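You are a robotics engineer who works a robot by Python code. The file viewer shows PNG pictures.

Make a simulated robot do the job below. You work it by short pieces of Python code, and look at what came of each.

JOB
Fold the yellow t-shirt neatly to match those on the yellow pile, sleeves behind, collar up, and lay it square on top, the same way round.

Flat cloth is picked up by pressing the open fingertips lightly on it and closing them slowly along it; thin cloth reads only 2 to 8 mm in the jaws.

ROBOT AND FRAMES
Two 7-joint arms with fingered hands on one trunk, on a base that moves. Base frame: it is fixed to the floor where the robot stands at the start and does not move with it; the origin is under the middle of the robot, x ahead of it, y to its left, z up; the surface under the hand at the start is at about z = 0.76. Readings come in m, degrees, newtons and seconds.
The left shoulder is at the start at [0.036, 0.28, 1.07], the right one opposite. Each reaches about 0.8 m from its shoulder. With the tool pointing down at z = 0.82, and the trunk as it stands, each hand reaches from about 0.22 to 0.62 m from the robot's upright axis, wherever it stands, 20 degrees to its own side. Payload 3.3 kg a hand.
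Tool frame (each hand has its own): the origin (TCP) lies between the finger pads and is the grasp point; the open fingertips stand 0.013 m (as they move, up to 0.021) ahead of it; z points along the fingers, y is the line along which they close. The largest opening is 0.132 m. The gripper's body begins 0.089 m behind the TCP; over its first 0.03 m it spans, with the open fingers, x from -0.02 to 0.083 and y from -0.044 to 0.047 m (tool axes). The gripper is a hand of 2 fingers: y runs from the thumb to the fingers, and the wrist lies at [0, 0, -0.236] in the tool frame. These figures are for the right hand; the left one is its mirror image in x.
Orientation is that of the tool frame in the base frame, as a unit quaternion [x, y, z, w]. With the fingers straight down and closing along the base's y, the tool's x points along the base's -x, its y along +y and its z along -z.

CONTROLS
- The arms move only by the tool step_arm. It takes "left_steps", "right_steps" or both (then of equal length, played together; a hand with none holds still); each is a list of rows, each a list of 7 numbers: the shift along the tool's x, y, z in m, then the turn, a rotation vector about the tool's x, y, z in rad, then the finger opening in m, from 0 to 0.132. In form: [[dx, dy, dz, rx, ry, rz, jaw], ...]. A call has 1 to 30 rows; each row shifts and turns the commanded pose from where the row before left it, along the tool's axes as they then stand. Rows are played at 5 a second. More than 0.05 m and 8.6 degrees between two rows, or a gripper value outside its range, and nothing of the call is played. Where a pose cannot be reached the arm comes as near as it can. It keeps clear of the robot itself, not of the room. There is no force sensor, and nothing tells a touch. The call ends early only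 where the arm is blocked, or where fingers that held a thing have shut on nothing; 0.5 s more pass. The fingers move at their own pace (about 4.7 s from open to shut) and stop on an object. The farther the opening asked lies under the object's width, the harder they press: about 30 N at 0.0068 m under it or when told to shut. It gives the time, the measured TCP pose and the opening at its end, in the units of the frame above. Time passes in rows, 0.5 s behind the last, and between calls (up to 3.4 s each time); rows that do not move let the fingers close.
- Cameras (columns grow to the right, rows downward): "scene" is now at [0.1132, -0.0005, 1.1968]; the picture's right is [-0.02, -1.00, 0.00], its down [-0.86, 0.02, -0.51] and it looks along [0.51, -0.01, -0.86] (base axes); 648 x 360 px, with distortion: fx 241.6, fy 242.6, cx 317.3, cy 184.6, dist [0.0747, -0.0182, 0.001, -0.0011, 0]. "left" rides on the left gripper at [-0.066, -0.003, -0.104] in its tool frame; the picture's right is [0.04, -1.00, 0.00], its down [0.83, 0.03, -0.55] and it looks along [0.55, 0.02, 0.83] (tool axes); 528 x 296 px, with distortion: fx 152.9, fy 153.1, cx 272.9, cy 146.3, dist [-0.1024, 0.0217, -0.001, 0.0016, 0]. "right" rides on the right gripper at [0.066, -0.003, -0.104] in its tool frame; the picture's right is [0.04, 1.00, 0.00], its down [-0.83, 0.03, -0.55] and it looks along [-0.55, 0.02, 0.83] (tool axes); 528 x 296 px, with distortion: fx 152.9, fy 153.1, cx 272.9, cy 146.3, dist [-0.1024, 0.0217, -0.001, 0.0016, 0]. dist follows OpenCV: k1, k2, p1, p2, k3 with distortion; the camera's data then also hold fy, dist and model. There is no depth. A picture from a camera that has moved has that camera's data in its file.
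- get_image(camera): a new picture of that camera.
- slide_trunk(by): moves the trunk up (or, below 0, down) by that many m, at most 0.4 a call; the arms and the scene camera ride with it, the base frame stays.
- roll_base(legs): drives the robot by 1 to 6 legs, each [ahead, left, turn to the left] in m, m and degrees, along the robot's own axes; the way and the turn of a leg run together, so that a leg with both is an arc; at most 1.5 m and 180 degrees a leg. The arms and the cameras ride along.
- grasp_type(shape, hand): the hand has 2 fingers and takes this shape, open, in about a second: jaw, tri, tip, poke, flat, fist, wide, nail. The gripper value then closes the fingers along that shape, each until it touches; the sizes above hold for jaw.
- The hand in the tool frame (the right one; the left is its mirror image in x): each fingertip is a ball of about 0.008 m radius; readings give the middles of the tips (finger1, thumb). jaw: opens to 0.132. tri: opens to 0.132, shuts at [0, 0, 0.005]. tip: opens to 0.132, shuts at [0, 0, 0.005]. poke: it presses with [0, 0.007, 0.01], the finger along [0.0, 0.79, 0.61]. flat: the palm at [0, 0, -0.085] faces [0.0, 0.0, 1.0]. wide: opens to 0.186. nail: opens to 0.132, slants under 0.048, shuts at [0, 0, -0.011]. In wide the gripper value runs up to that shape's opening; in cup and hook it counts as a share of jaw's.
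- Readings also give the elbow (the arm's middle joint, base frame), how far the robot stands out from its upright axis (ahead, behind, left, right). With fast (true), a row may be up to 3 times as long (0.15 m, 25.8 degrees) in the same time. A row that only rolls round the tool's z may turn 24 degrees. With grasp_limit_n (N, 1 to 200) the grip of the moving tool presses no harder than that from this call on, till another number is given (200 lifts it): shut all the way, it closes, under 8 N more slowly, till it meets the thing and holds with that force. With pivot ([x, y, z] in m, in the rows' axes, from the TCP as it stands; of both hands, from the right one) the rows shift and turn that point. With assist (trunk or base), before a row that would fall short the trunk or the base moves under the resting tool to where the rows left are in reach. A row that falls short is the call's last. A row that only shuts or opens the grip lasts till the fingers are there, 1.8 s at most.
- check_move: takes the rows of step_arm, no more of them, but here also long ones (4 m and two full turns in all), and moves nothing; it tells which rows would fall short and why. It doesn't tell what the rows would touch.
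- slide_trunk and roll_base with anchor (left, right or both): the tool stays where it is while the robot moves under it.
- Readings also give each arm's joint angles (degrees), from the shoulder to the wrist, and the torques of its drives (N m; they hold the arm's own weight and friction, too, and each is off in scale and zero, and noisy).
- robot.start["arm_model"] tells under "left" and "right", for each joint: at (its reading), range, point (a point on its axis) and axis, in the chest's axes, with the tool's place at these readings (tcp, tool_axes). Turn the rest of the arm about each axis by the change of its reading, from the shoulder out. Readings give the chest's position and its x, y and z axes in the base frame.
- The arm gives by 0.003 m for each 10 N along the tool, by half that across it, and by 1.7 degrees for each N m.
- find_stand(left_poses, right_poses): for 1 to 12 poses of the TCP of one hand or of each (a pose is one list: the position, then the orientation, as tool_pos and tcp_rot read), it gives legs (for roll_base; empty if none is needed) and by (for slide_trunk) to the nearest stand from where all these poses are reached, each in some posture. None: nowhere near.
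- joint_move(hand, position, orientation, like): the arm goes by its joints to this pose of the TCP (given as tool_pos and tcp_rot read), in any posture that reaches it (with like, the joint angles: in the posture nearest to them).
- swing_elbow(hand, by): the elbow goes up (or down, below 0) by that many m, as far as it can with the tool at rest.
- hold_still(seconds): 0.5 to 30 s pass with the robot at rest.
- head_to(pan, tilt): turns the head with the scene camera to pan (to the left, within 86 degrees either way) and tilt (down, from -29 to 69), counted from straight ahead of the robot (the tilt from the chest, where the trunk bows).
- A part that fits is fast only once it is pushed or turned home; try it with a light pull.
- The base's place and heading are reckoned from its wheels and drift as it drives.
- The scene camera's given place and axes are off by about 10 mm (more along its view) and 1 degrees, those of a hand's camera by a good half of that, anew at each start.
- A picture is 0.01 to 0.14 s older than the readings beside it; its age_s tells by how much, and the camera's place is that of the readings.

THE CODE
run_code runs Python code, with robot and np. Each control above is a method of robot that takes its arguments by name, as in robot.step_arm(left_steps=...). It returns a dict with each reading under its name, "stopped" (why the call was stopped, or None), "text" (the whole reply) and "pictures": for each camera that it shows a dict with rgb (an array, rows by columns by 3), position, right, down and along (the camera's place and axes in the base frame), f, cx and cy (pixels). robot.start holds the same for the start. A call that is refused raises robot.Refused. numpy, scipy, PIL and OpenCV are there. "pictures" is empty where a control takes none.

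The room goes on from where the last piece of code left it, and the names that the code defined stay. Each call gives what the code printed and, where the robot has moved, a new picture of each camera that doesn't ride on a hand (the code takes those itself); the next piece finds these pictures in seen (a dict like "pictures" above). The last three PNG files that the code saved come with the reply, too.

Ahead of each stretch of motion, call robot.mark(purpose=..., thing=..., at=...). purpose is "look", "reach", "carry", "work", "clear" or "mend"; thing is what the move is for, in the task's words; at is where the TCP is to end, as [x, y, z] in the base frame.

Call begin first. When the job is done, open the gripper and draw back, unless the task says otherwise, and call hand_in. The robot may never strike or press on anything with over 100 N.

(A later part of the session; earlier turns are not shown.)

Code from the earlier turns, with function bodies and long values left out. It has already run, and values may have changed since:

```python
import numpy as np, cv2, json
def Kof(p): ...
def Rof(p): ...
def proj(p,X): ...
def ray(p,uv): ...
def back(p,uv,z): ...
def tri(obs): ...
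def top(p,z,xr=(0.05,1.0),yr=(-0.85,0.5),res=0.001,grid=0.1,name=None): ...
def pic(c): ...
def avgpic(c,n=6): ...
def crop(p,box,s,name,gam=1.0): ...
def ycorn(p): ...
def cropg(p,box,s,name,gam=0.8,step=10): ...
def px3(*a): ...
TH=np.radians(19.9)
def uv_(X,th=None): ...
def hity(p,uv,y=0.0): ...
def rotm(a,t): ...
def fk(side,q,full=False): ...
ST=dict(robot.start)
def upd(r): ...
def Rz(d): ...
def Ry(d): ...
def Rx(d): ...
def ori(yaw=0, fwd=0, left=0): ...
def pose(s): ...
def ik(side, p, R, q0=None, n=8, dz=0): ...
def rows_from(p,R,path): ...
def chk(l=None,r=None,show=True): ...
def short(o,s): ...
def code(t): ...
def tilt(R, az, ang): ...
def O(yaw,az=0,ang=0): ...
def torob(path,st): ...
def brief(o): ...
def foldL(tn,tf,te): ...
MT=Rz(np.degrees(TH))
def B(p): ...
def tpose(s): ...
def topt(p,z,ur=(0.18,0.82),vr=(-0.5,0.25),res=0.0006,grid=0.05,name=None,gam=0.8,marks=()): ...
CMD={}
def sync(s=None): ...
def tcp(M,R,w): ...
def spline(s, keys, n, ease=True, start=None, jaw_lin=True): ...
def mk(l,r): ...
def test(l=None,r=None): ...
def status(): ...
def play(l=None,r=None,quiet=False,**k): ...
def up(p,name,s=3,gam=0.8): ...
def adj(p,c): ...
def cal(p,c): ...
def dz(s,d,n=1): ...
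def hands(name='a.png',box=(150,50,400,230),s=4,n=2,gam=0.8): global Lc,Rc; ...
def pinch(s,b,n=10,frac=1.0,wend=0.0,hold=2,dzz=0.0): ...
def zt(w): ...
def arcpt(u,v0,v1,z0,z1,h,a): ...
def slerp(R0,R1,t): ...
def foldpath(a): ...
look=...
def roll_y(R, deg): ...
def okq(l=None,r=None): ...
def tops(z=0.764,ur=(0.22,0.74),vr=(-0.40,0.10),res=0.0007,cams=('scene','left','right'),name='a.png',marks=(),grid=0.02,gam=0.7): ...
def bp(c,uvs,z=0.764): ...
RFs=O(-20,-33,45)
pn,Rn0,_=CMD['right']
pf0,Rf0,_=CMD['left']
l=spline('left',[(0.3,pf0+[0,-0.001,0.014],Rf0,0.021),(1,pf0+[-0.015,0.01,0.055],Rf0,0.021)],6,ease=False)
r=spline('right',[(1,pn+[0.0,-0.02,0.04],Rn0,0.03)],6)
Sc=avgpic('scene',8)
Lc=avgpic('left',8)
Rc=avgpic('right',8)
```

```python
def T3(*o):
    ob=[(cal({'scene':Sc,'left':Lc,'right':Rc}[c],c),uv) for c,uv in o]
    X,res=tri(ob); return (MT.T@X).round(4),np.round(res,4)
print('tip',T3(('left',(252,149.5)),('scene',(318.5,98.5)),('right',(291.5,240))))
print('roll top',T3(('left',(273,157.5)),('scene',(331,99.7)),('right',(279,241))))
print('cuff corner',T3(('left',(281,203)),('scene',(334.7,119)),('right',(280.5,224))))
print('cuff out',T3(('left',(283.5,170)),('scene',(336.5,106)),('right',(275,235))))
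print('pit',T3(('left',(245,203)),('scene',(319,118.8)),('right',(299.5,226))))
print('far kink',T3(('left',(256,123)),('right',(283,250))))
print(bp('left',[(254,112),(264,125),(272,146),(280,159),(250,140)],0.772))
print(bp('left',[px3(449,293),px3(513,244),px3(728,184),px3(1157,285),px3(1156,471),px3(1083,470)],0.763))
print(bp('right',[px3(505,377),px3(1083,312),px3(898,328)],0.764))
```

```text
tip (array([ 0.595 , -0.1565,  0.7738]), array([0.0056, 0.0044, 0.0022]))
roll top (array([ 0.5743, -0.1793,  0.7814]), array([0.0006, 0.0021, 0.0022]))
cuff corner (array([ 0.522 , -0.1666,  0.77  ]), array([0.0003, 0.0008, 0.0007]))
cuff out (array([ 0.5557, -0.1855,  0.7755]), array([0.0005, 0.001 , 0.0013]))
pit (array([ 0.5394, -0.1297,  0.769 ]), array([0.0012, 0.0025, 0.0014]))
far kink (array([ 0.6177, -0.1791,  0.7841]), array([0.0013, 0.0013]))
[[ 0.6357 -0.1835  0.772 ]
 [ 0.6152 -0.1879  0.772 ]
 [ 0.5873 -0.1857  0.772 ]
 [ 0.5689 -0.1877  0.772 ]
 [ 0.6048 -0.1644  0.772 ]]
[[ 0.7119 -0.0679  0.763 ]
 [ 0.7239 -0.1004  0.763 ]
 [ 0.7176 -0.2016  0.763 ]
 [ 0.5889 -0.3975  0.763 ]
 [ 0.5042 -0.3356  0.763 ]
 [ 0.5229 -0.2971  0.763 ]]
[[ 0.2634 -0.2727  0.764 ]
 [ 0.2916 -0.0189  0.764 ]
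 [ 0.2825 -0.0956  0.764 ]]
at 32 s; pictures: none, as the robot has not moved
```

```python
def basepose():
    x,y,h=ST['robot x, y, heading']; p=MT.T@np.array([x,y,0]); return p[0],p[1],h-np.degrees(TH)
def leg_to(u,v,h):
    u0,v0,h0=basepose(); t=np.radians(h-h0); d=Rz(-(h0+(h-h0)/2))@np.array([u-u0,v-v0,0])
    k=1 if abs(t)<1e-6 else (t/2)/np.sin(t/2)
    return [float(d[0]*k),float(d[1]*k),float(h-h0)]
print(basepose(),leg_to(0.025,-0.265,14))
robot.mark(purpose='reach',thing='right sleeve and right hem corner of the yellow t-shirt',at=B((0.585,-0.365,0.81)).tolist())
o=upd(robot.roll_base(legs=[leg_to(0.025,-0.265,14)])); print(o['stopped'],basepose())
o=upd(robot.hold_still(seconds=0.5)); print(basepose()); sync(); status()
look((150,30,560,300)); tops(vr=(-0.44,0.02),res=0.0007,name='b.png')
```

```text
(np.float64(0.02963978112216617), np.float64(0.06924603508526737), np.float64(-19.599999999999998)) [0.011862856053835165, -0.3389091076316481, 33.599999999999994]
None (np.float64(0.022799174016814104), np.float64(-0.26253694533179706), np.float64(14.399999999999999))
(np.float64(0.022833211971835417), np.float64(-0.262442916519096), np.float64(14.399999999999999))
left tcp [ 0.6146 -0.149   0.8364] err mm [0. 0. 0.] deg [0. 0. 0.] w 0.0204 tips [[0.6143, -0.132, 0.8296], [0.6215, -0.1671, 0.8359]]
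   tipsT [[0.0008, 0.0176, 0.0048], [0.0, -0.0187, 0.005]] q [104.8, -12.3, -111.0, 61.8, -53.0, -20.3, -105.4] tq [14.41, 0.76, 3.84, -2.48, 0.46, -0.45, 0.13]
right tcp [ 0.3437 -0.2836  0.8418] err mm [0. 0. 0.] deg [0. 0. 0.] w 0.029 tips [[0.336, -0.2631, 0.8374], [0.3515, -0.3049, 0.8368]]
   tipsT [[0.0005, 0.0219, 0.0043], [-0.0004, -0.0227, 0.0051]] q [122.4, 9.0, -102.4, 119.3, -69.6, 20.6, 106.1] tq [11.67, 1.28, 4.81, -1.85, -0.11, -0.12, -0.1]
at 35 s; pictures: scene, a.png, b.png
```

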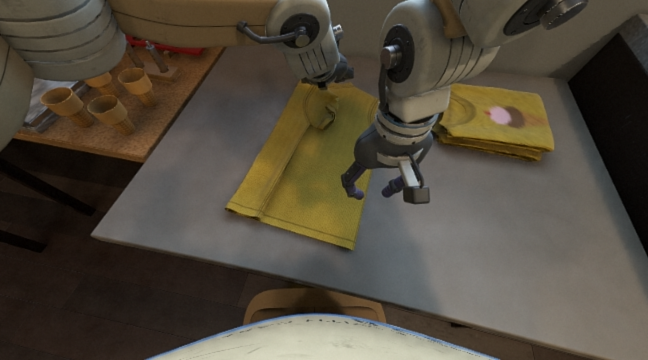

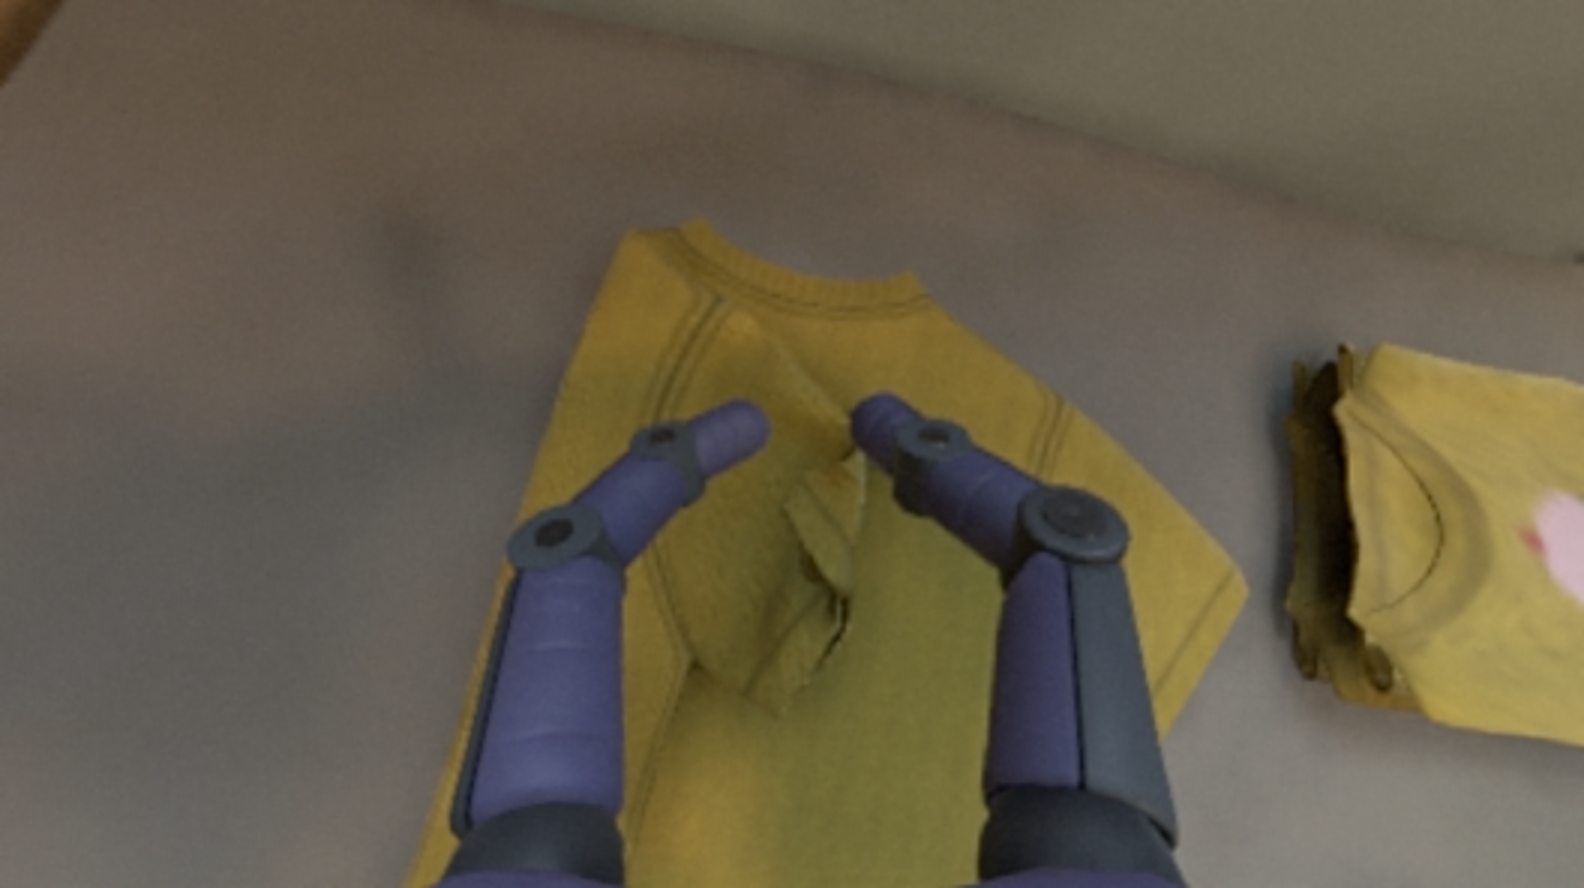

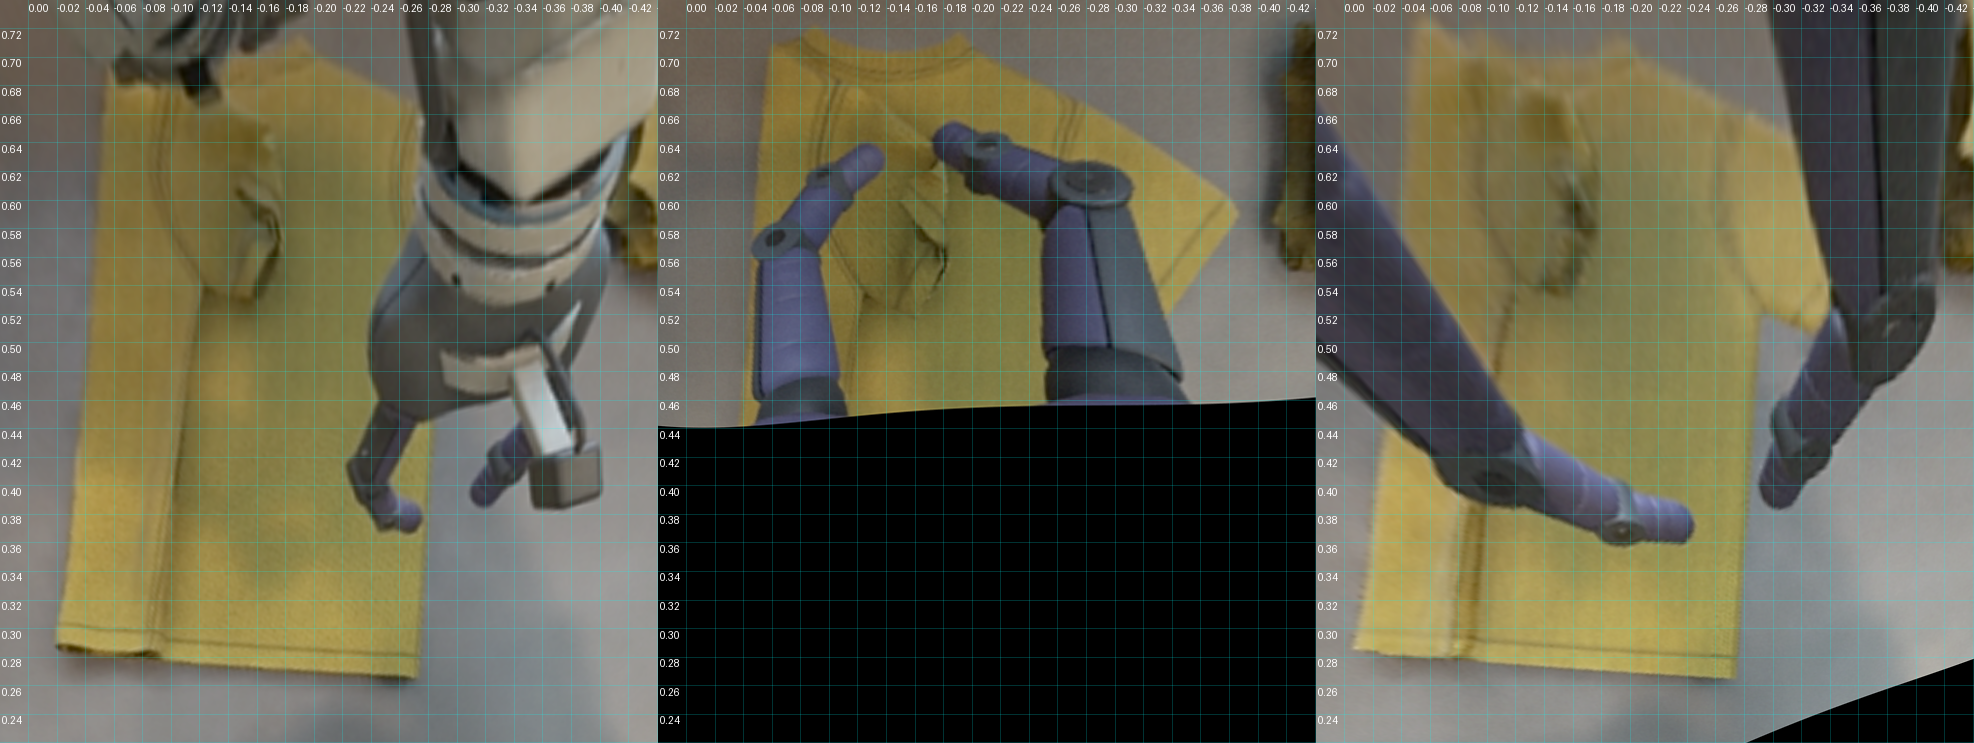

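```python
cropg(Lc,(235,125,305,245),10,'a.png',0.7); cropg(Sc,(295,80,350,135),18,'b.png',0.7)
print(bp('left',[px3(629,231),px3(700,217),px3(914,271),px3(1250,593)],0.763))
print(bp('scene',[(353,250),(224.5,208.5),(262,219)],0.763))
cropg(Sc,(210,180,380,260),9,'c.png',0.7)
```

```text
[[ 0.7087 -0.0593  0.763 ]
 [ 0.7229 -0.0889  0.763 ]
 [ 0.7186 -0.1927  0.763 ]
 [ 0.5897 -0.3886  0.763 ]]
[[ 0.266  -0.2723  0.763 ]
 [ 0.287  -0.019   0.763 ]
 [ 0.2831 -0.0958  0.763 ]]
at 35 s; pictures: a.png, b.png, c.png
```

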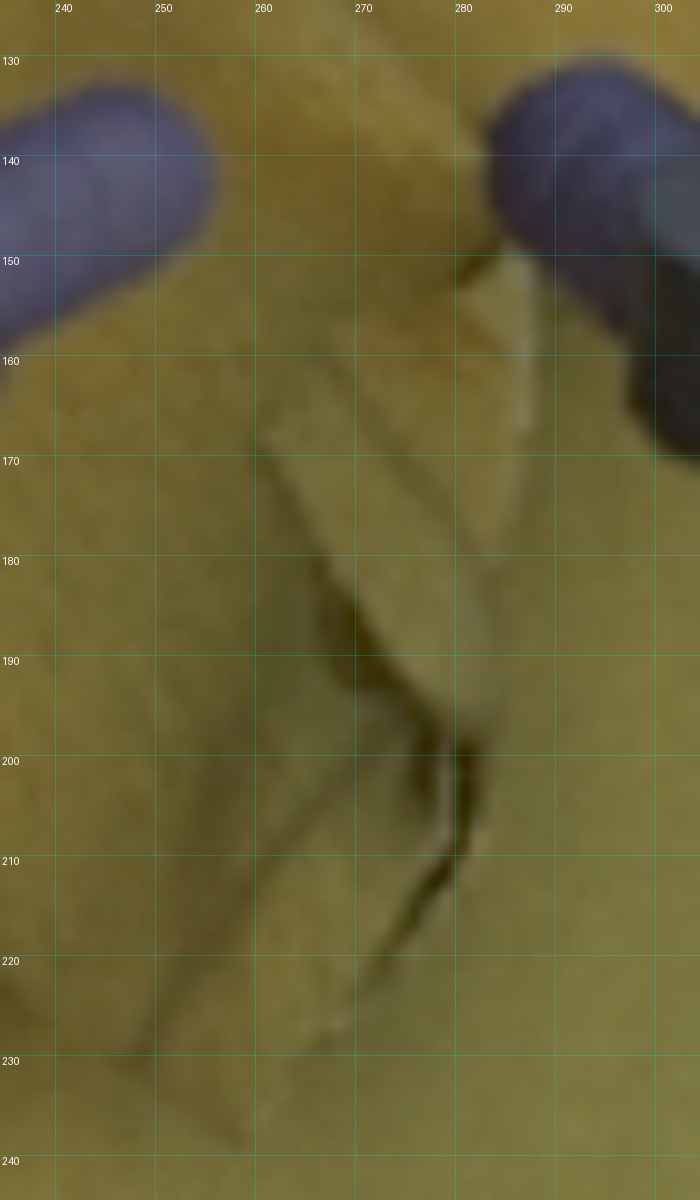

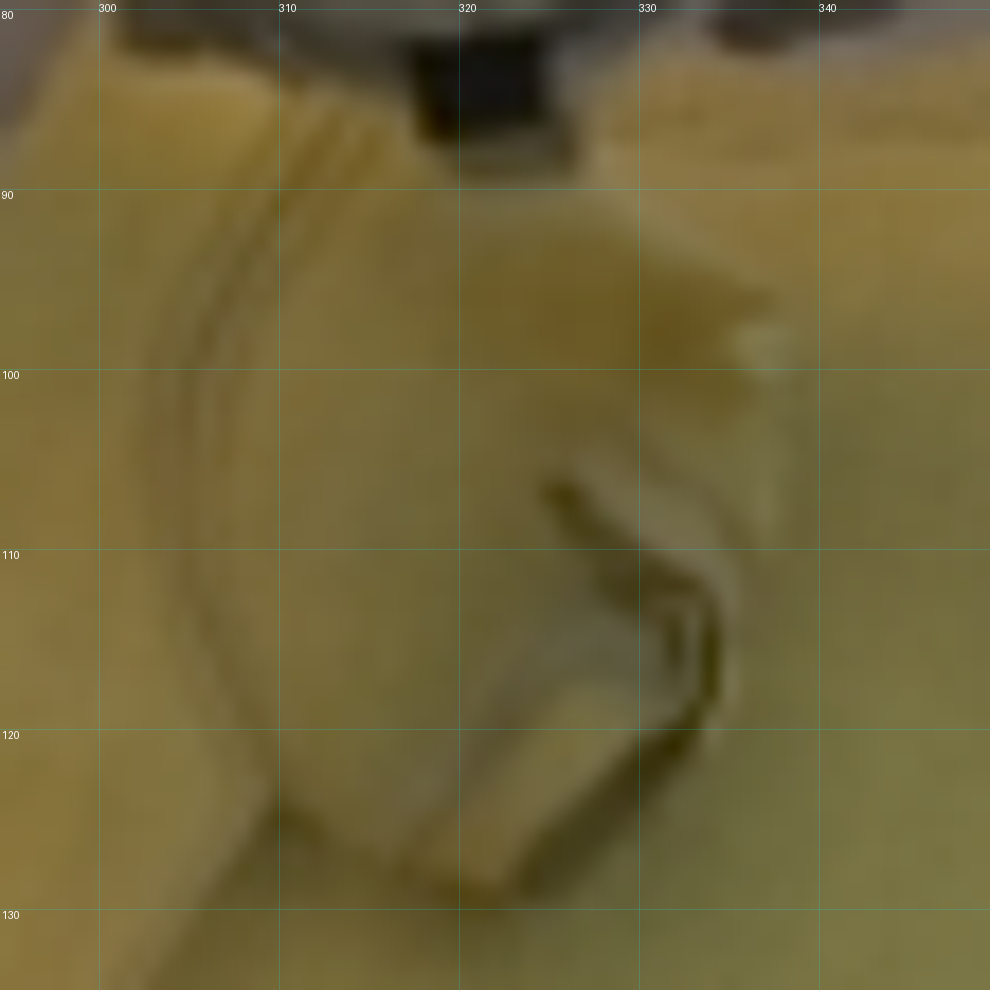

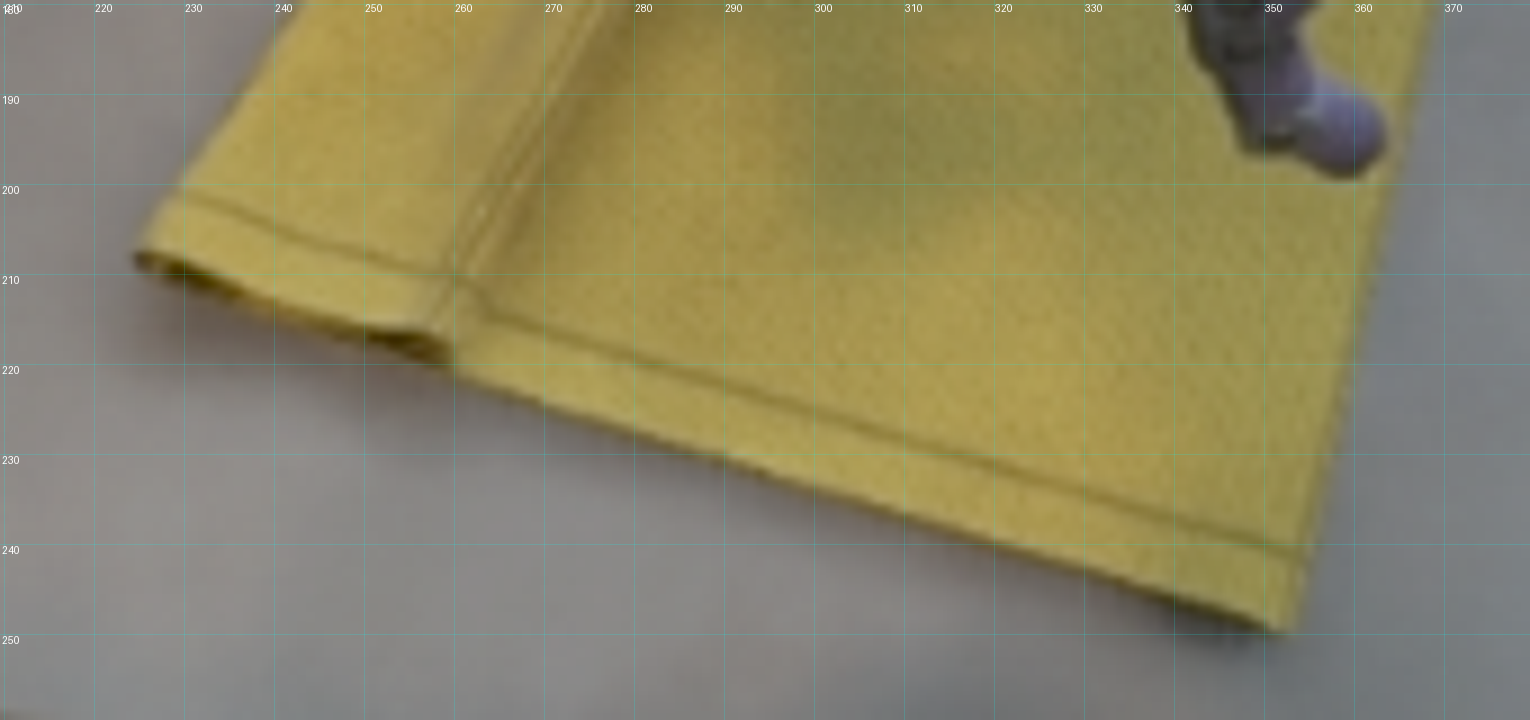

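```python
print('tip',T3(('left',(260,168)),('scene',(324.5,106))),'rolltop',T3(('left',(280,197)),('scene',(333,112))),'kink',T3(('left',(280,154.5)),('scene',(335,98))))
def unit(az): return np.array([np.cos(np.radians(az)),np.sin(np.radians(az)),0])
def tipat(X,R,w,which):   # TCP so that one ball (+1 finger, -1 thumb) sits at X
    return np.array(X,float)-R@np.array([0,which*(w/2+0.0085),0.005])
wS=0.029; RS=O(35,25,35); print(RS[:,1])
X0=np.array([0.596,-0.136,0.803])
wN=0.039
for yawN,leanN in [(-33,18),(-33,22),(-38,20),(-42,22)]:
    RN=O(yawN,yawN,leanN); bN=unit(90+yawN); EN=np.array([0.288,-0.2744,0])
    MN=EN+bN*0.018+[0,0,0.805]
    l=spline('left',[(0.45,(0.45,-0.075,0.88),slerp(CMD['left'][1],RN,0.45),0.03),(1,tcp(MN,RN,wN),RN,wN)],20)
    r=spline('right',[(0.5,(0.49,-0.30,0.86),slerp(CMD['right'][1],RS,0.5),wS),(0.85,tipat(X0+[0,-0.02,0.02],RS,wS,-1),RS,wS),(1,tipat(X0,RS,wS,-1),RS,wS)],20)
    print(yawN,leanN); test(l+[(l[-1][0]-[0,0,0.036],RN,wN)],r+[(r[-1][0]-[0,0,0.027],RS,wS)])
```

```text
tip (array([ 0.5985, -0.1467,  0.7731]), array([0.0013, 0.0013])) rolltop (array([ 0.5705, -0.1728,  0.785 ]), array([0.0009, 0.0009])) kink (array([ 0.6165, -0.167 ,  0.7862]), array([0.0002, 0.0002]))
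[-0.54511482  0.83242391 -0.0996005 ]
-33 18
left_steps 21 max step 0.036 3.4
right_steps 21 max step 0.0446 3.6
['every row is in reach']
-33 22
left_steps 21 max step 0.036 3.3
right_steps 21 max step 0.0446 3.6
['every row is in reach']
-38 20
left_steps 21 max step 0.036 3.6
right_steps 21 max step 0.0446 3.6
['every row is in reach']
-42 22
left_steps 21 max step 0.036 3.8
right_steps 21 max step 0.0446 3.6
['every row is in reach']
at 35 s; pictures: scene
```

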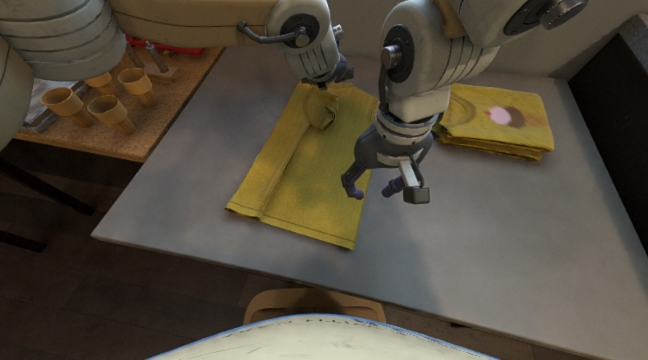

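```python
yawN=-31;RN=O(yawN,yawN,18); bN=unit(90+yawN); MN=EN+bN*0.018+[0,0,0.805]
X0=np.array([0.597,-0.133,0.7785])
l=spline('left',[(0.42,(0.45,-0.075,0.88),slerp(CMD['left'][1],RN,0.45),0.03),(1,tcp(MN,RN,wN),RN,wN)],22)
r=spline('right',[(0.42,(0.49,-0.29,0.86),slerp(CMD['right'][1],RS,0.5),wS),(0.82,tipat(X0+[-0.003,-0.012,0.035],RS,wS,-1),RS,wS),(1,tipat(X0,RS,wS,-1),RS,wS)],22)
r=[(p,R,0.03) for p,R,j in r]
if test(l,r):
    robot.mark(purpose='mend',thing='turned-back tip of the left sleeve',at=B(r[-1][0]).tolist())
    play(l,r); look((150,30,560,300))
```

```text
left_steps 22 max step 0.0251 3.1
right_steps 22 max step 0.0369 2.9
["left hand would fall short: row 22 (row 22: the arm would meet the robot's body; short by 0.014 m and 1.0 degrees; the last pose is in reach with the trunk moved by 0.05 m; with assist the robot looks for a place from which the rows are in reach)"]
at 35 s; pictures: scene
```

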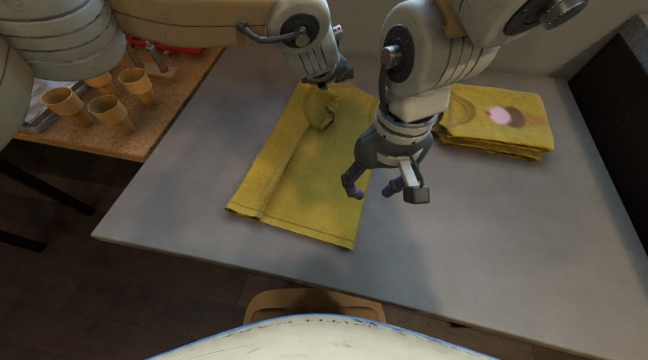

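```python
yawN=-37;RN=O(yawN,yawN,20); bN=unit(90+yawN); EN=np.array([0.286,-0.2742,0]); MN=EN+bN*0.019+[0,0,0.805]
l=spline('left',[(0.42,(0.45,-0.075,0.88),slerp(CMD['left'][1],RN,0.45),0.03),(1,tcp(MN,RN,wN),RN,wN)],22)
if test(l,r):
    robot.mark(purpose='mend',thing='turned-back tip of the left sleeve',at=B(r[-1][0]).tolist())
    play(l,r); look((150,30,560,300))
```

```text
left_steps 22 max step 0.0251 3.4
right_steps 22 max step 0.0369 2.9
['every row is in reach']
t 40.6 chest [0.1293, -0.2272, 1.0707]
left tcp [ 0.2955 -0.2572  0.8103] err mm [-0.5  0.7  0.4] deg [-0.2  0.2  0. ] w 0.036 tips [[0.3127, -0.2371, 0.8048], [0.2793, -0.2802, 0.8053]]
   tipsT [[0.0003, 0.0265, 0.0056], [0.0009, -0.0281, 0.0051]] q [114.2, -14.3, -96.7, 116.7, -67.4, -7.8, -99.5] tq [8.71, 2.12, 4.38, -1.48, -0.01, -0.26, 0.14]
right tcp [ 0.5824 -0.1152  0.7811] err mm [ 0.5 -0.1  0.8] deg [ 0.  -0.2 -0.1] w 0.0293 tips [[0.5724, -0.0962, 0.7751], [0.5976, -0.1327, 0.7795]]
   tipsT [[0.0005, 0.0219, 0.0043], [-0.0004, -0.0227, 0.0051]] q [103.6, -11.8, -118.0, 62.5, -53.1, -11.1, 57.3] tq [15.54, 1.57, 4.19, -2.2, 0.24, -0.52, -0.12]
at 41 s; pictures: scene, a.png, b.png
```

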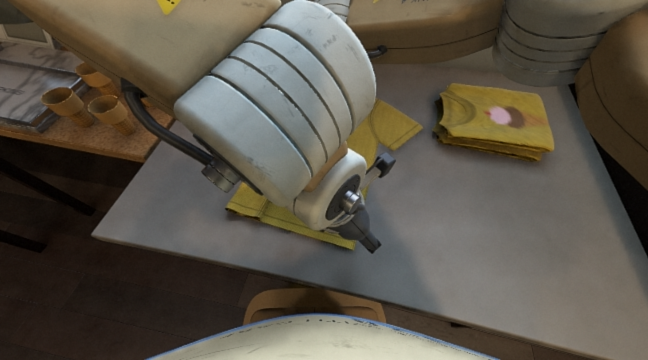

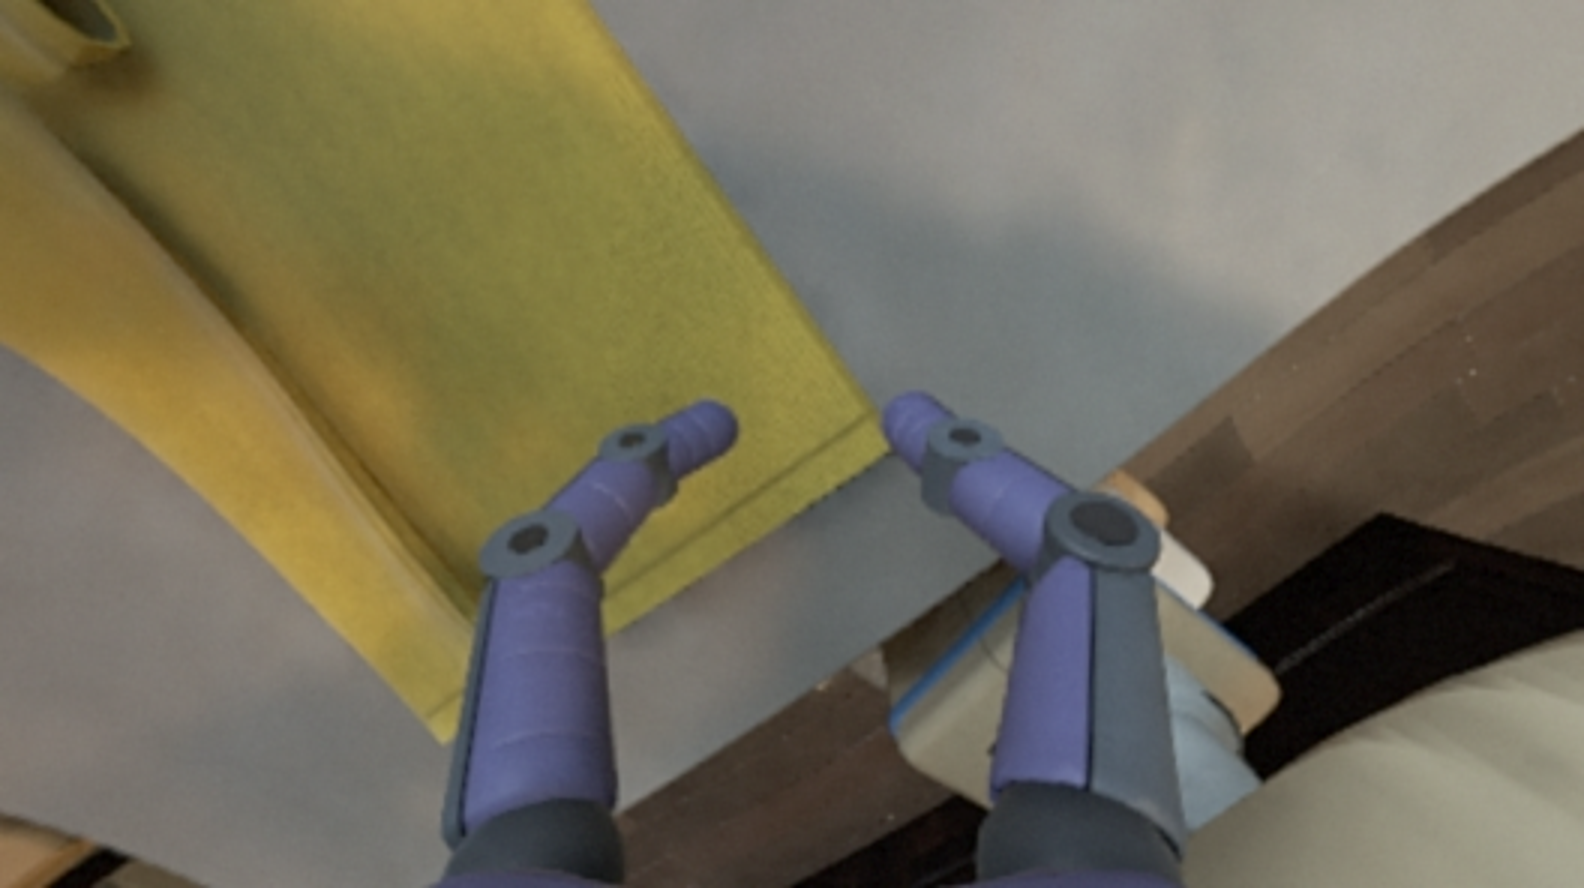

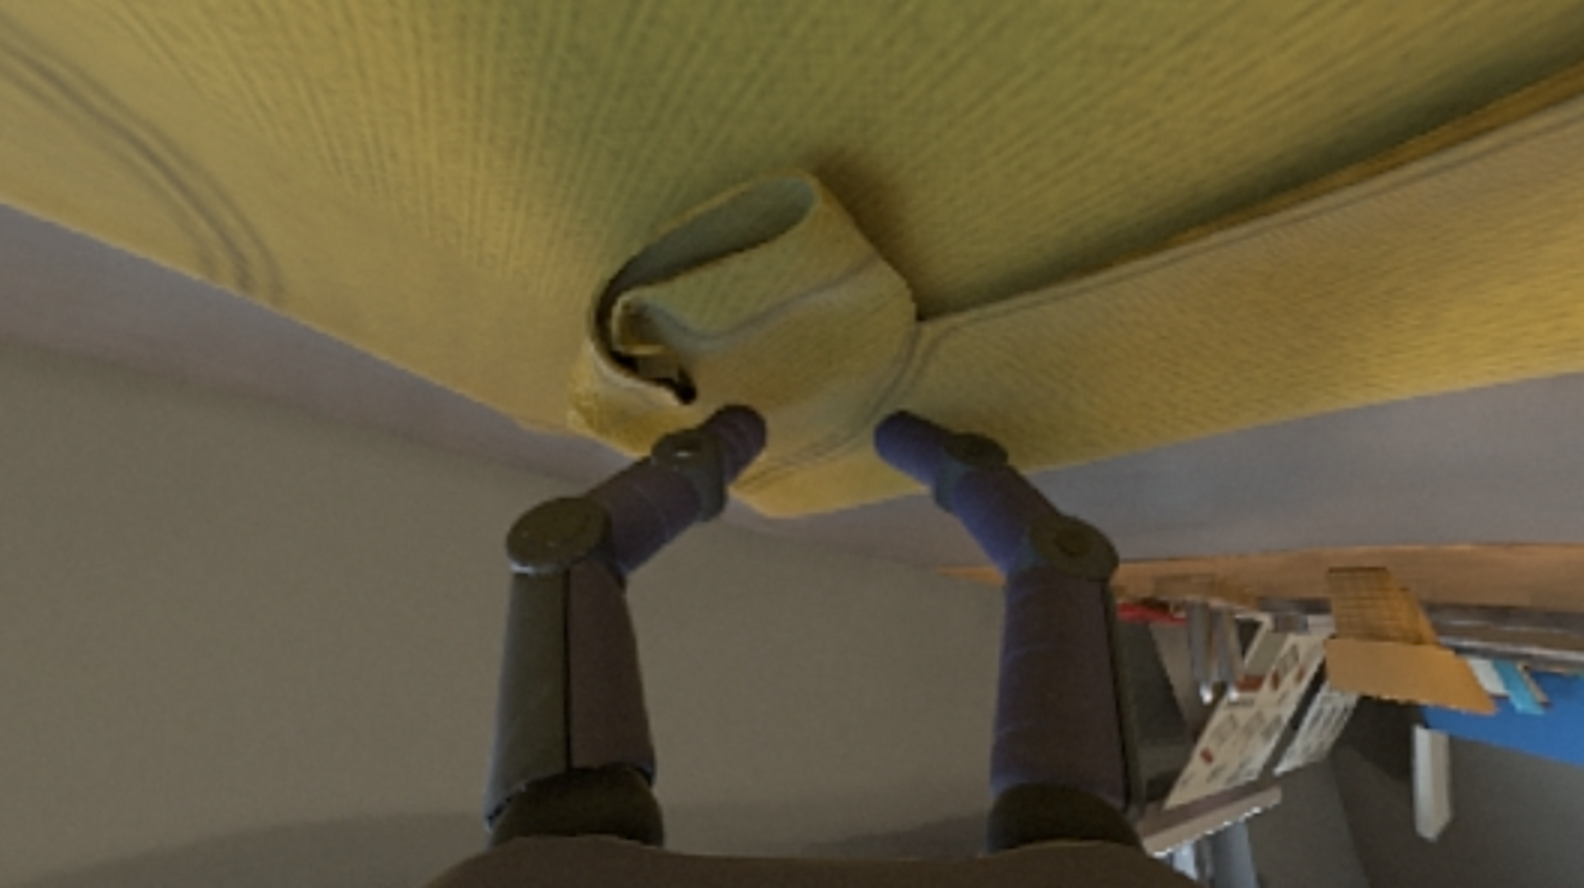

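```python
wS=0.03; RS2=O(15,25,35)
r=spline('right',[(0.35,tipat(X0+[0,-0.003,0],RS2,wS,-1),RS2,wS),(1,tipat((0.595,-0.175,0.779),RS2,wS,-1),RS2,wS)],9,ease=False)
if test(None,r):
    robot.mark(purpose='mend',thing='brush the turned-back tip of the left sleeve flat',at=B(tipat((0.593,-0.225,0.779),RS2,wS,-1)).tolist())
    play(None,r); look((150,30,560,300))
```

```text
right_steps 9 max step 0.0107 6.3
['every row is in reach']
t 43.0 chest [0.1295, -0.2274, 1.0707]
left tcp [ 0.2957 -0.2573  0.8103] err mm [-0.3  0.7  0.4] deg [-0.2  0.2  0.1] w 0.036 tips [[0.3129, -0.2371, 0.8048], [0.2795, -0.2803, 0.8053]]
   tipsT [[0.0003, 0.0265, 0.0056], [0.0009, -0.0281, 0.0051]] q [114.3, -14.3, -96.7, 116.7, -67.4, -7.8, -99.5] tq [8.91, 1.35, 4.63, -1.74, 0.01, -0.28, 0.14]
right tcp [ 0.5854 -0.1543  0.786 ] err mm [-0.2 -0.5  0.6] deg [-0.  -0.3  0.2] w 0.0293 tips [[0.5809, -0.1325, 0.7843], [0.595, -0.1746, 0.7798]]
   tipsT [[0.0005, 0.0219, 0.0043], [-0.0004, -0.0227, 0.0051]] q [102.2, -1.5, -110.4, 73.4, -57.4, -18.9, 74.0] tq [15.79, 0.4, 4.91, -1.71, 0.19, -0.46, -0.13]
at 43 s; pictures: scene, a.png, b.png
```

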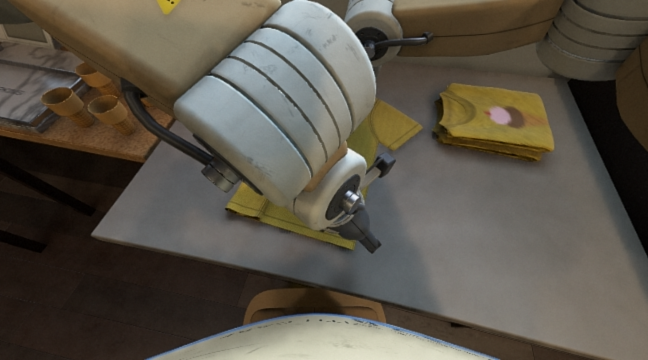

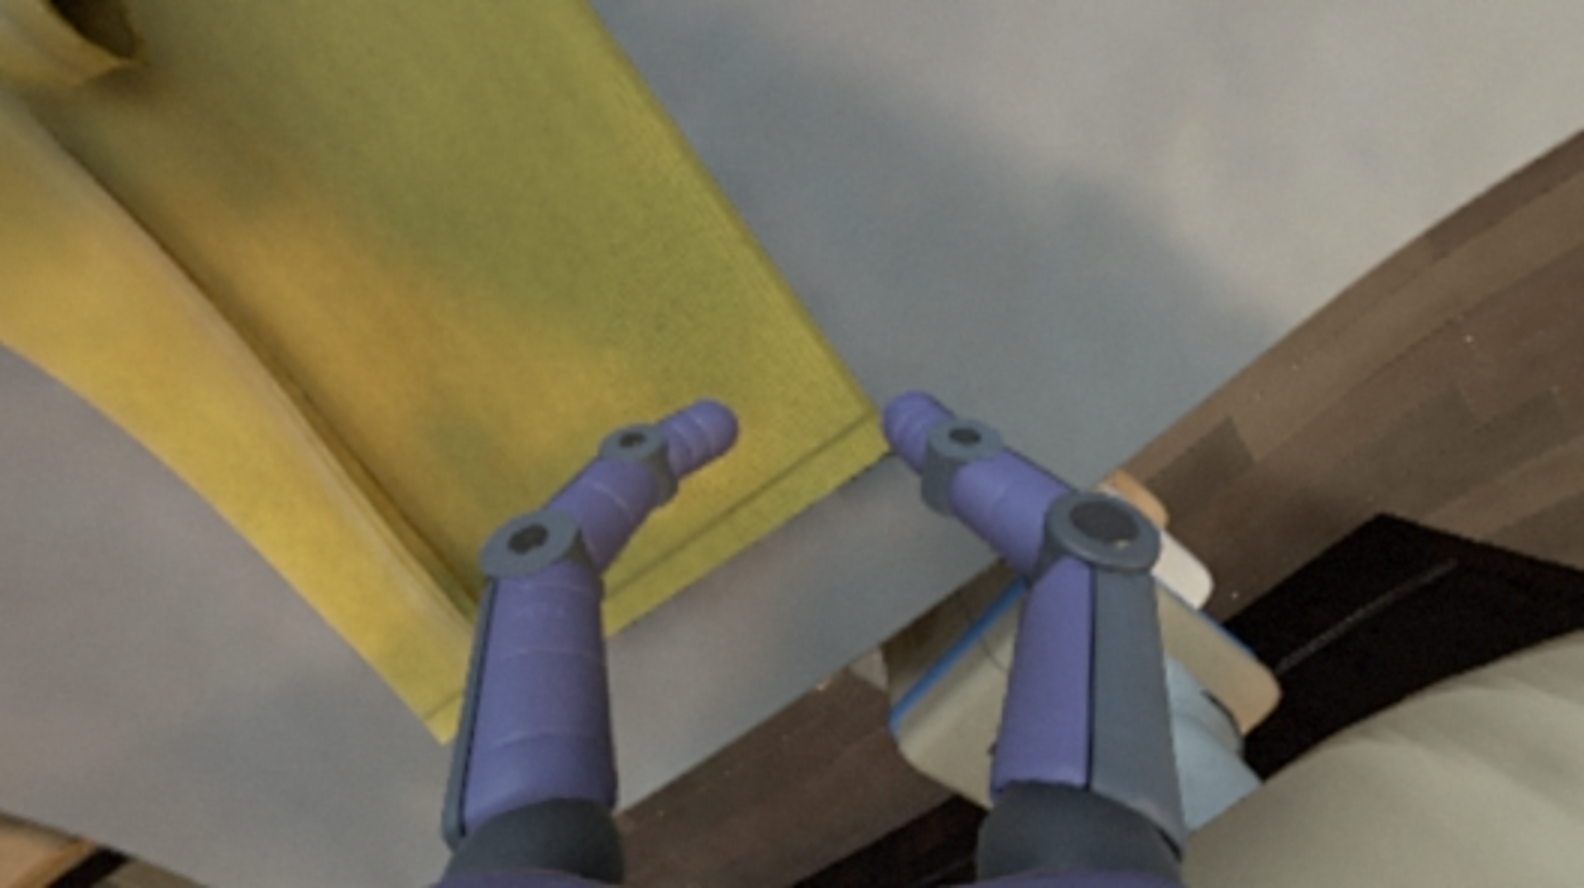

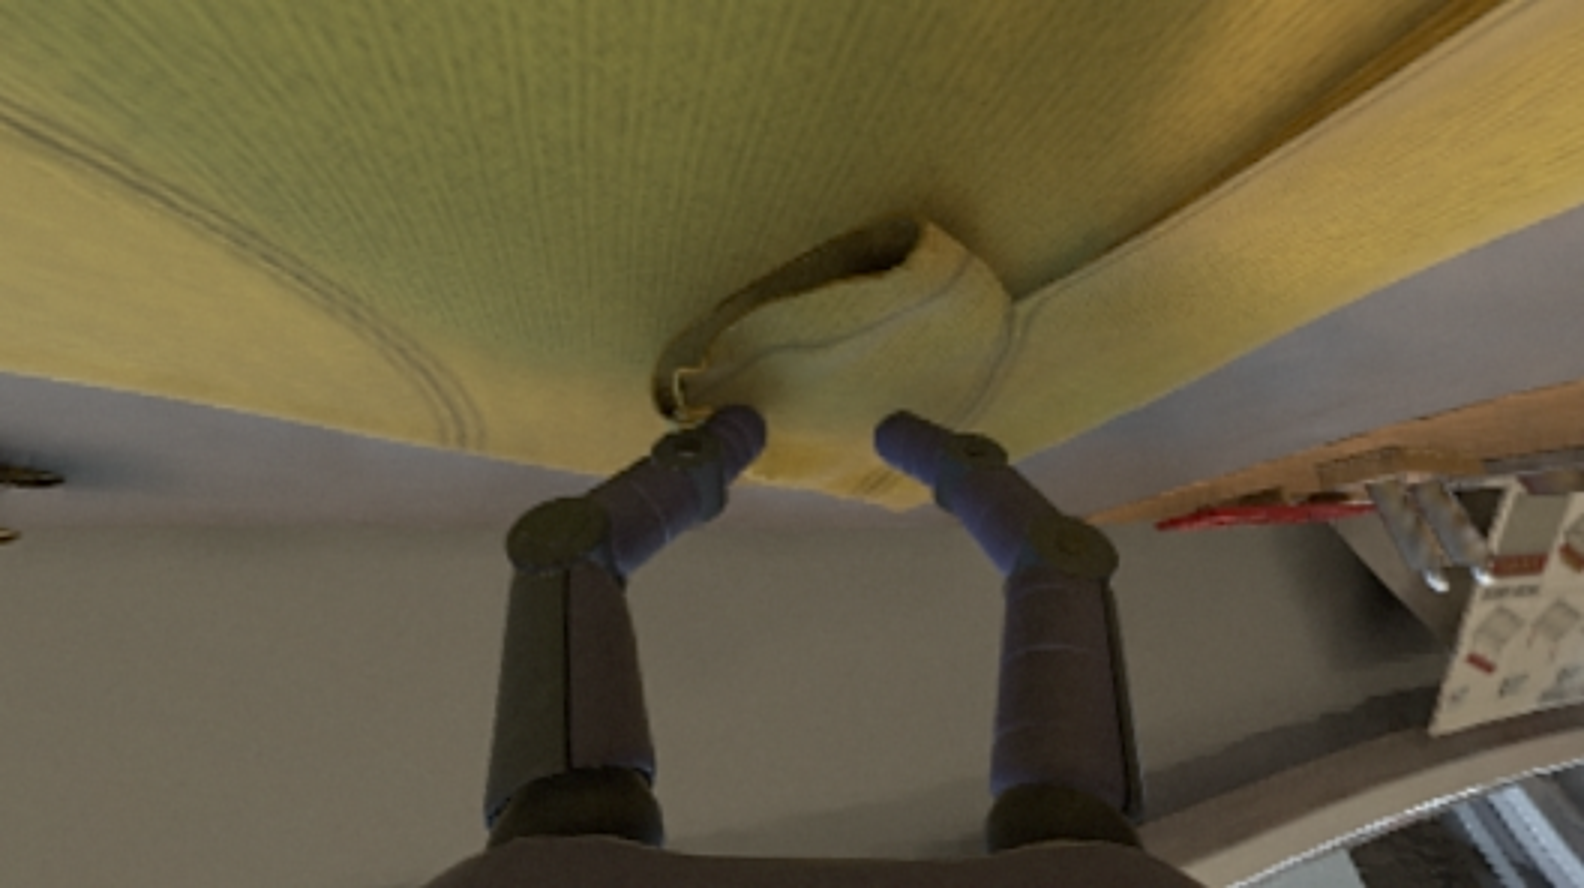

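```python
r=spline('right',[(0.65,tipat((0.594,-0.222,0.7785),RS2,wS,-1),RS2,wS),(1,tipat((0.588,-0.25,0.805),O(10,20,30),wS,-1),O(10,20,30),wS)],10,ease=False)
if test(None,r):
    play(None,r); look((150,30,560,300))
```

```text
right_steps 10 max step 0.0132 2.0
['every row is in reach']
t 46.0 chest [0.1297, -0.2277, 1.0713]
left tcp [ 0.2956 -0.2577  0.8103] err mm [-0.4  0.2  0.4] deg [-0.2  0.2  0. ] w 0.036 tips [[0.3129, -0.2376, 0.8048], [0.2794, -0.2807, 0.8053]]
   tipsT [[0.0003, 0.0265, 0.0056], [0.0009, -0.0281, 0.0051]] q [114.2, -14.3, -96.8, 116.6, -67.4, -7.9, -99.5] tq [8.73, 1.79, 4.92, -1.67, 0.0, -0.23, 0.14]
right tcp [ 0.5811 -0.2278  0.8116] err mm [0.  0.1 0.2] deg [ 0.2 -0.1  0. ] w 0.0293 tips [[0.5784, -0.2057, 0.8096], [0.5883, -0.249, 0.8053]]
   tipsT [[0.0005, 0.0219, 0.0043], [-0.0004, -0.0227, 0.0051]] q [107.5, 9.3, -108.0, 85.9, -65.2, -14.6, 80.8] tq [14.79, 0.31, 5.33, -1.61, 0.21, -0.51, -0.1]
at 46 s; pictures: scene, a.png, b.png
```

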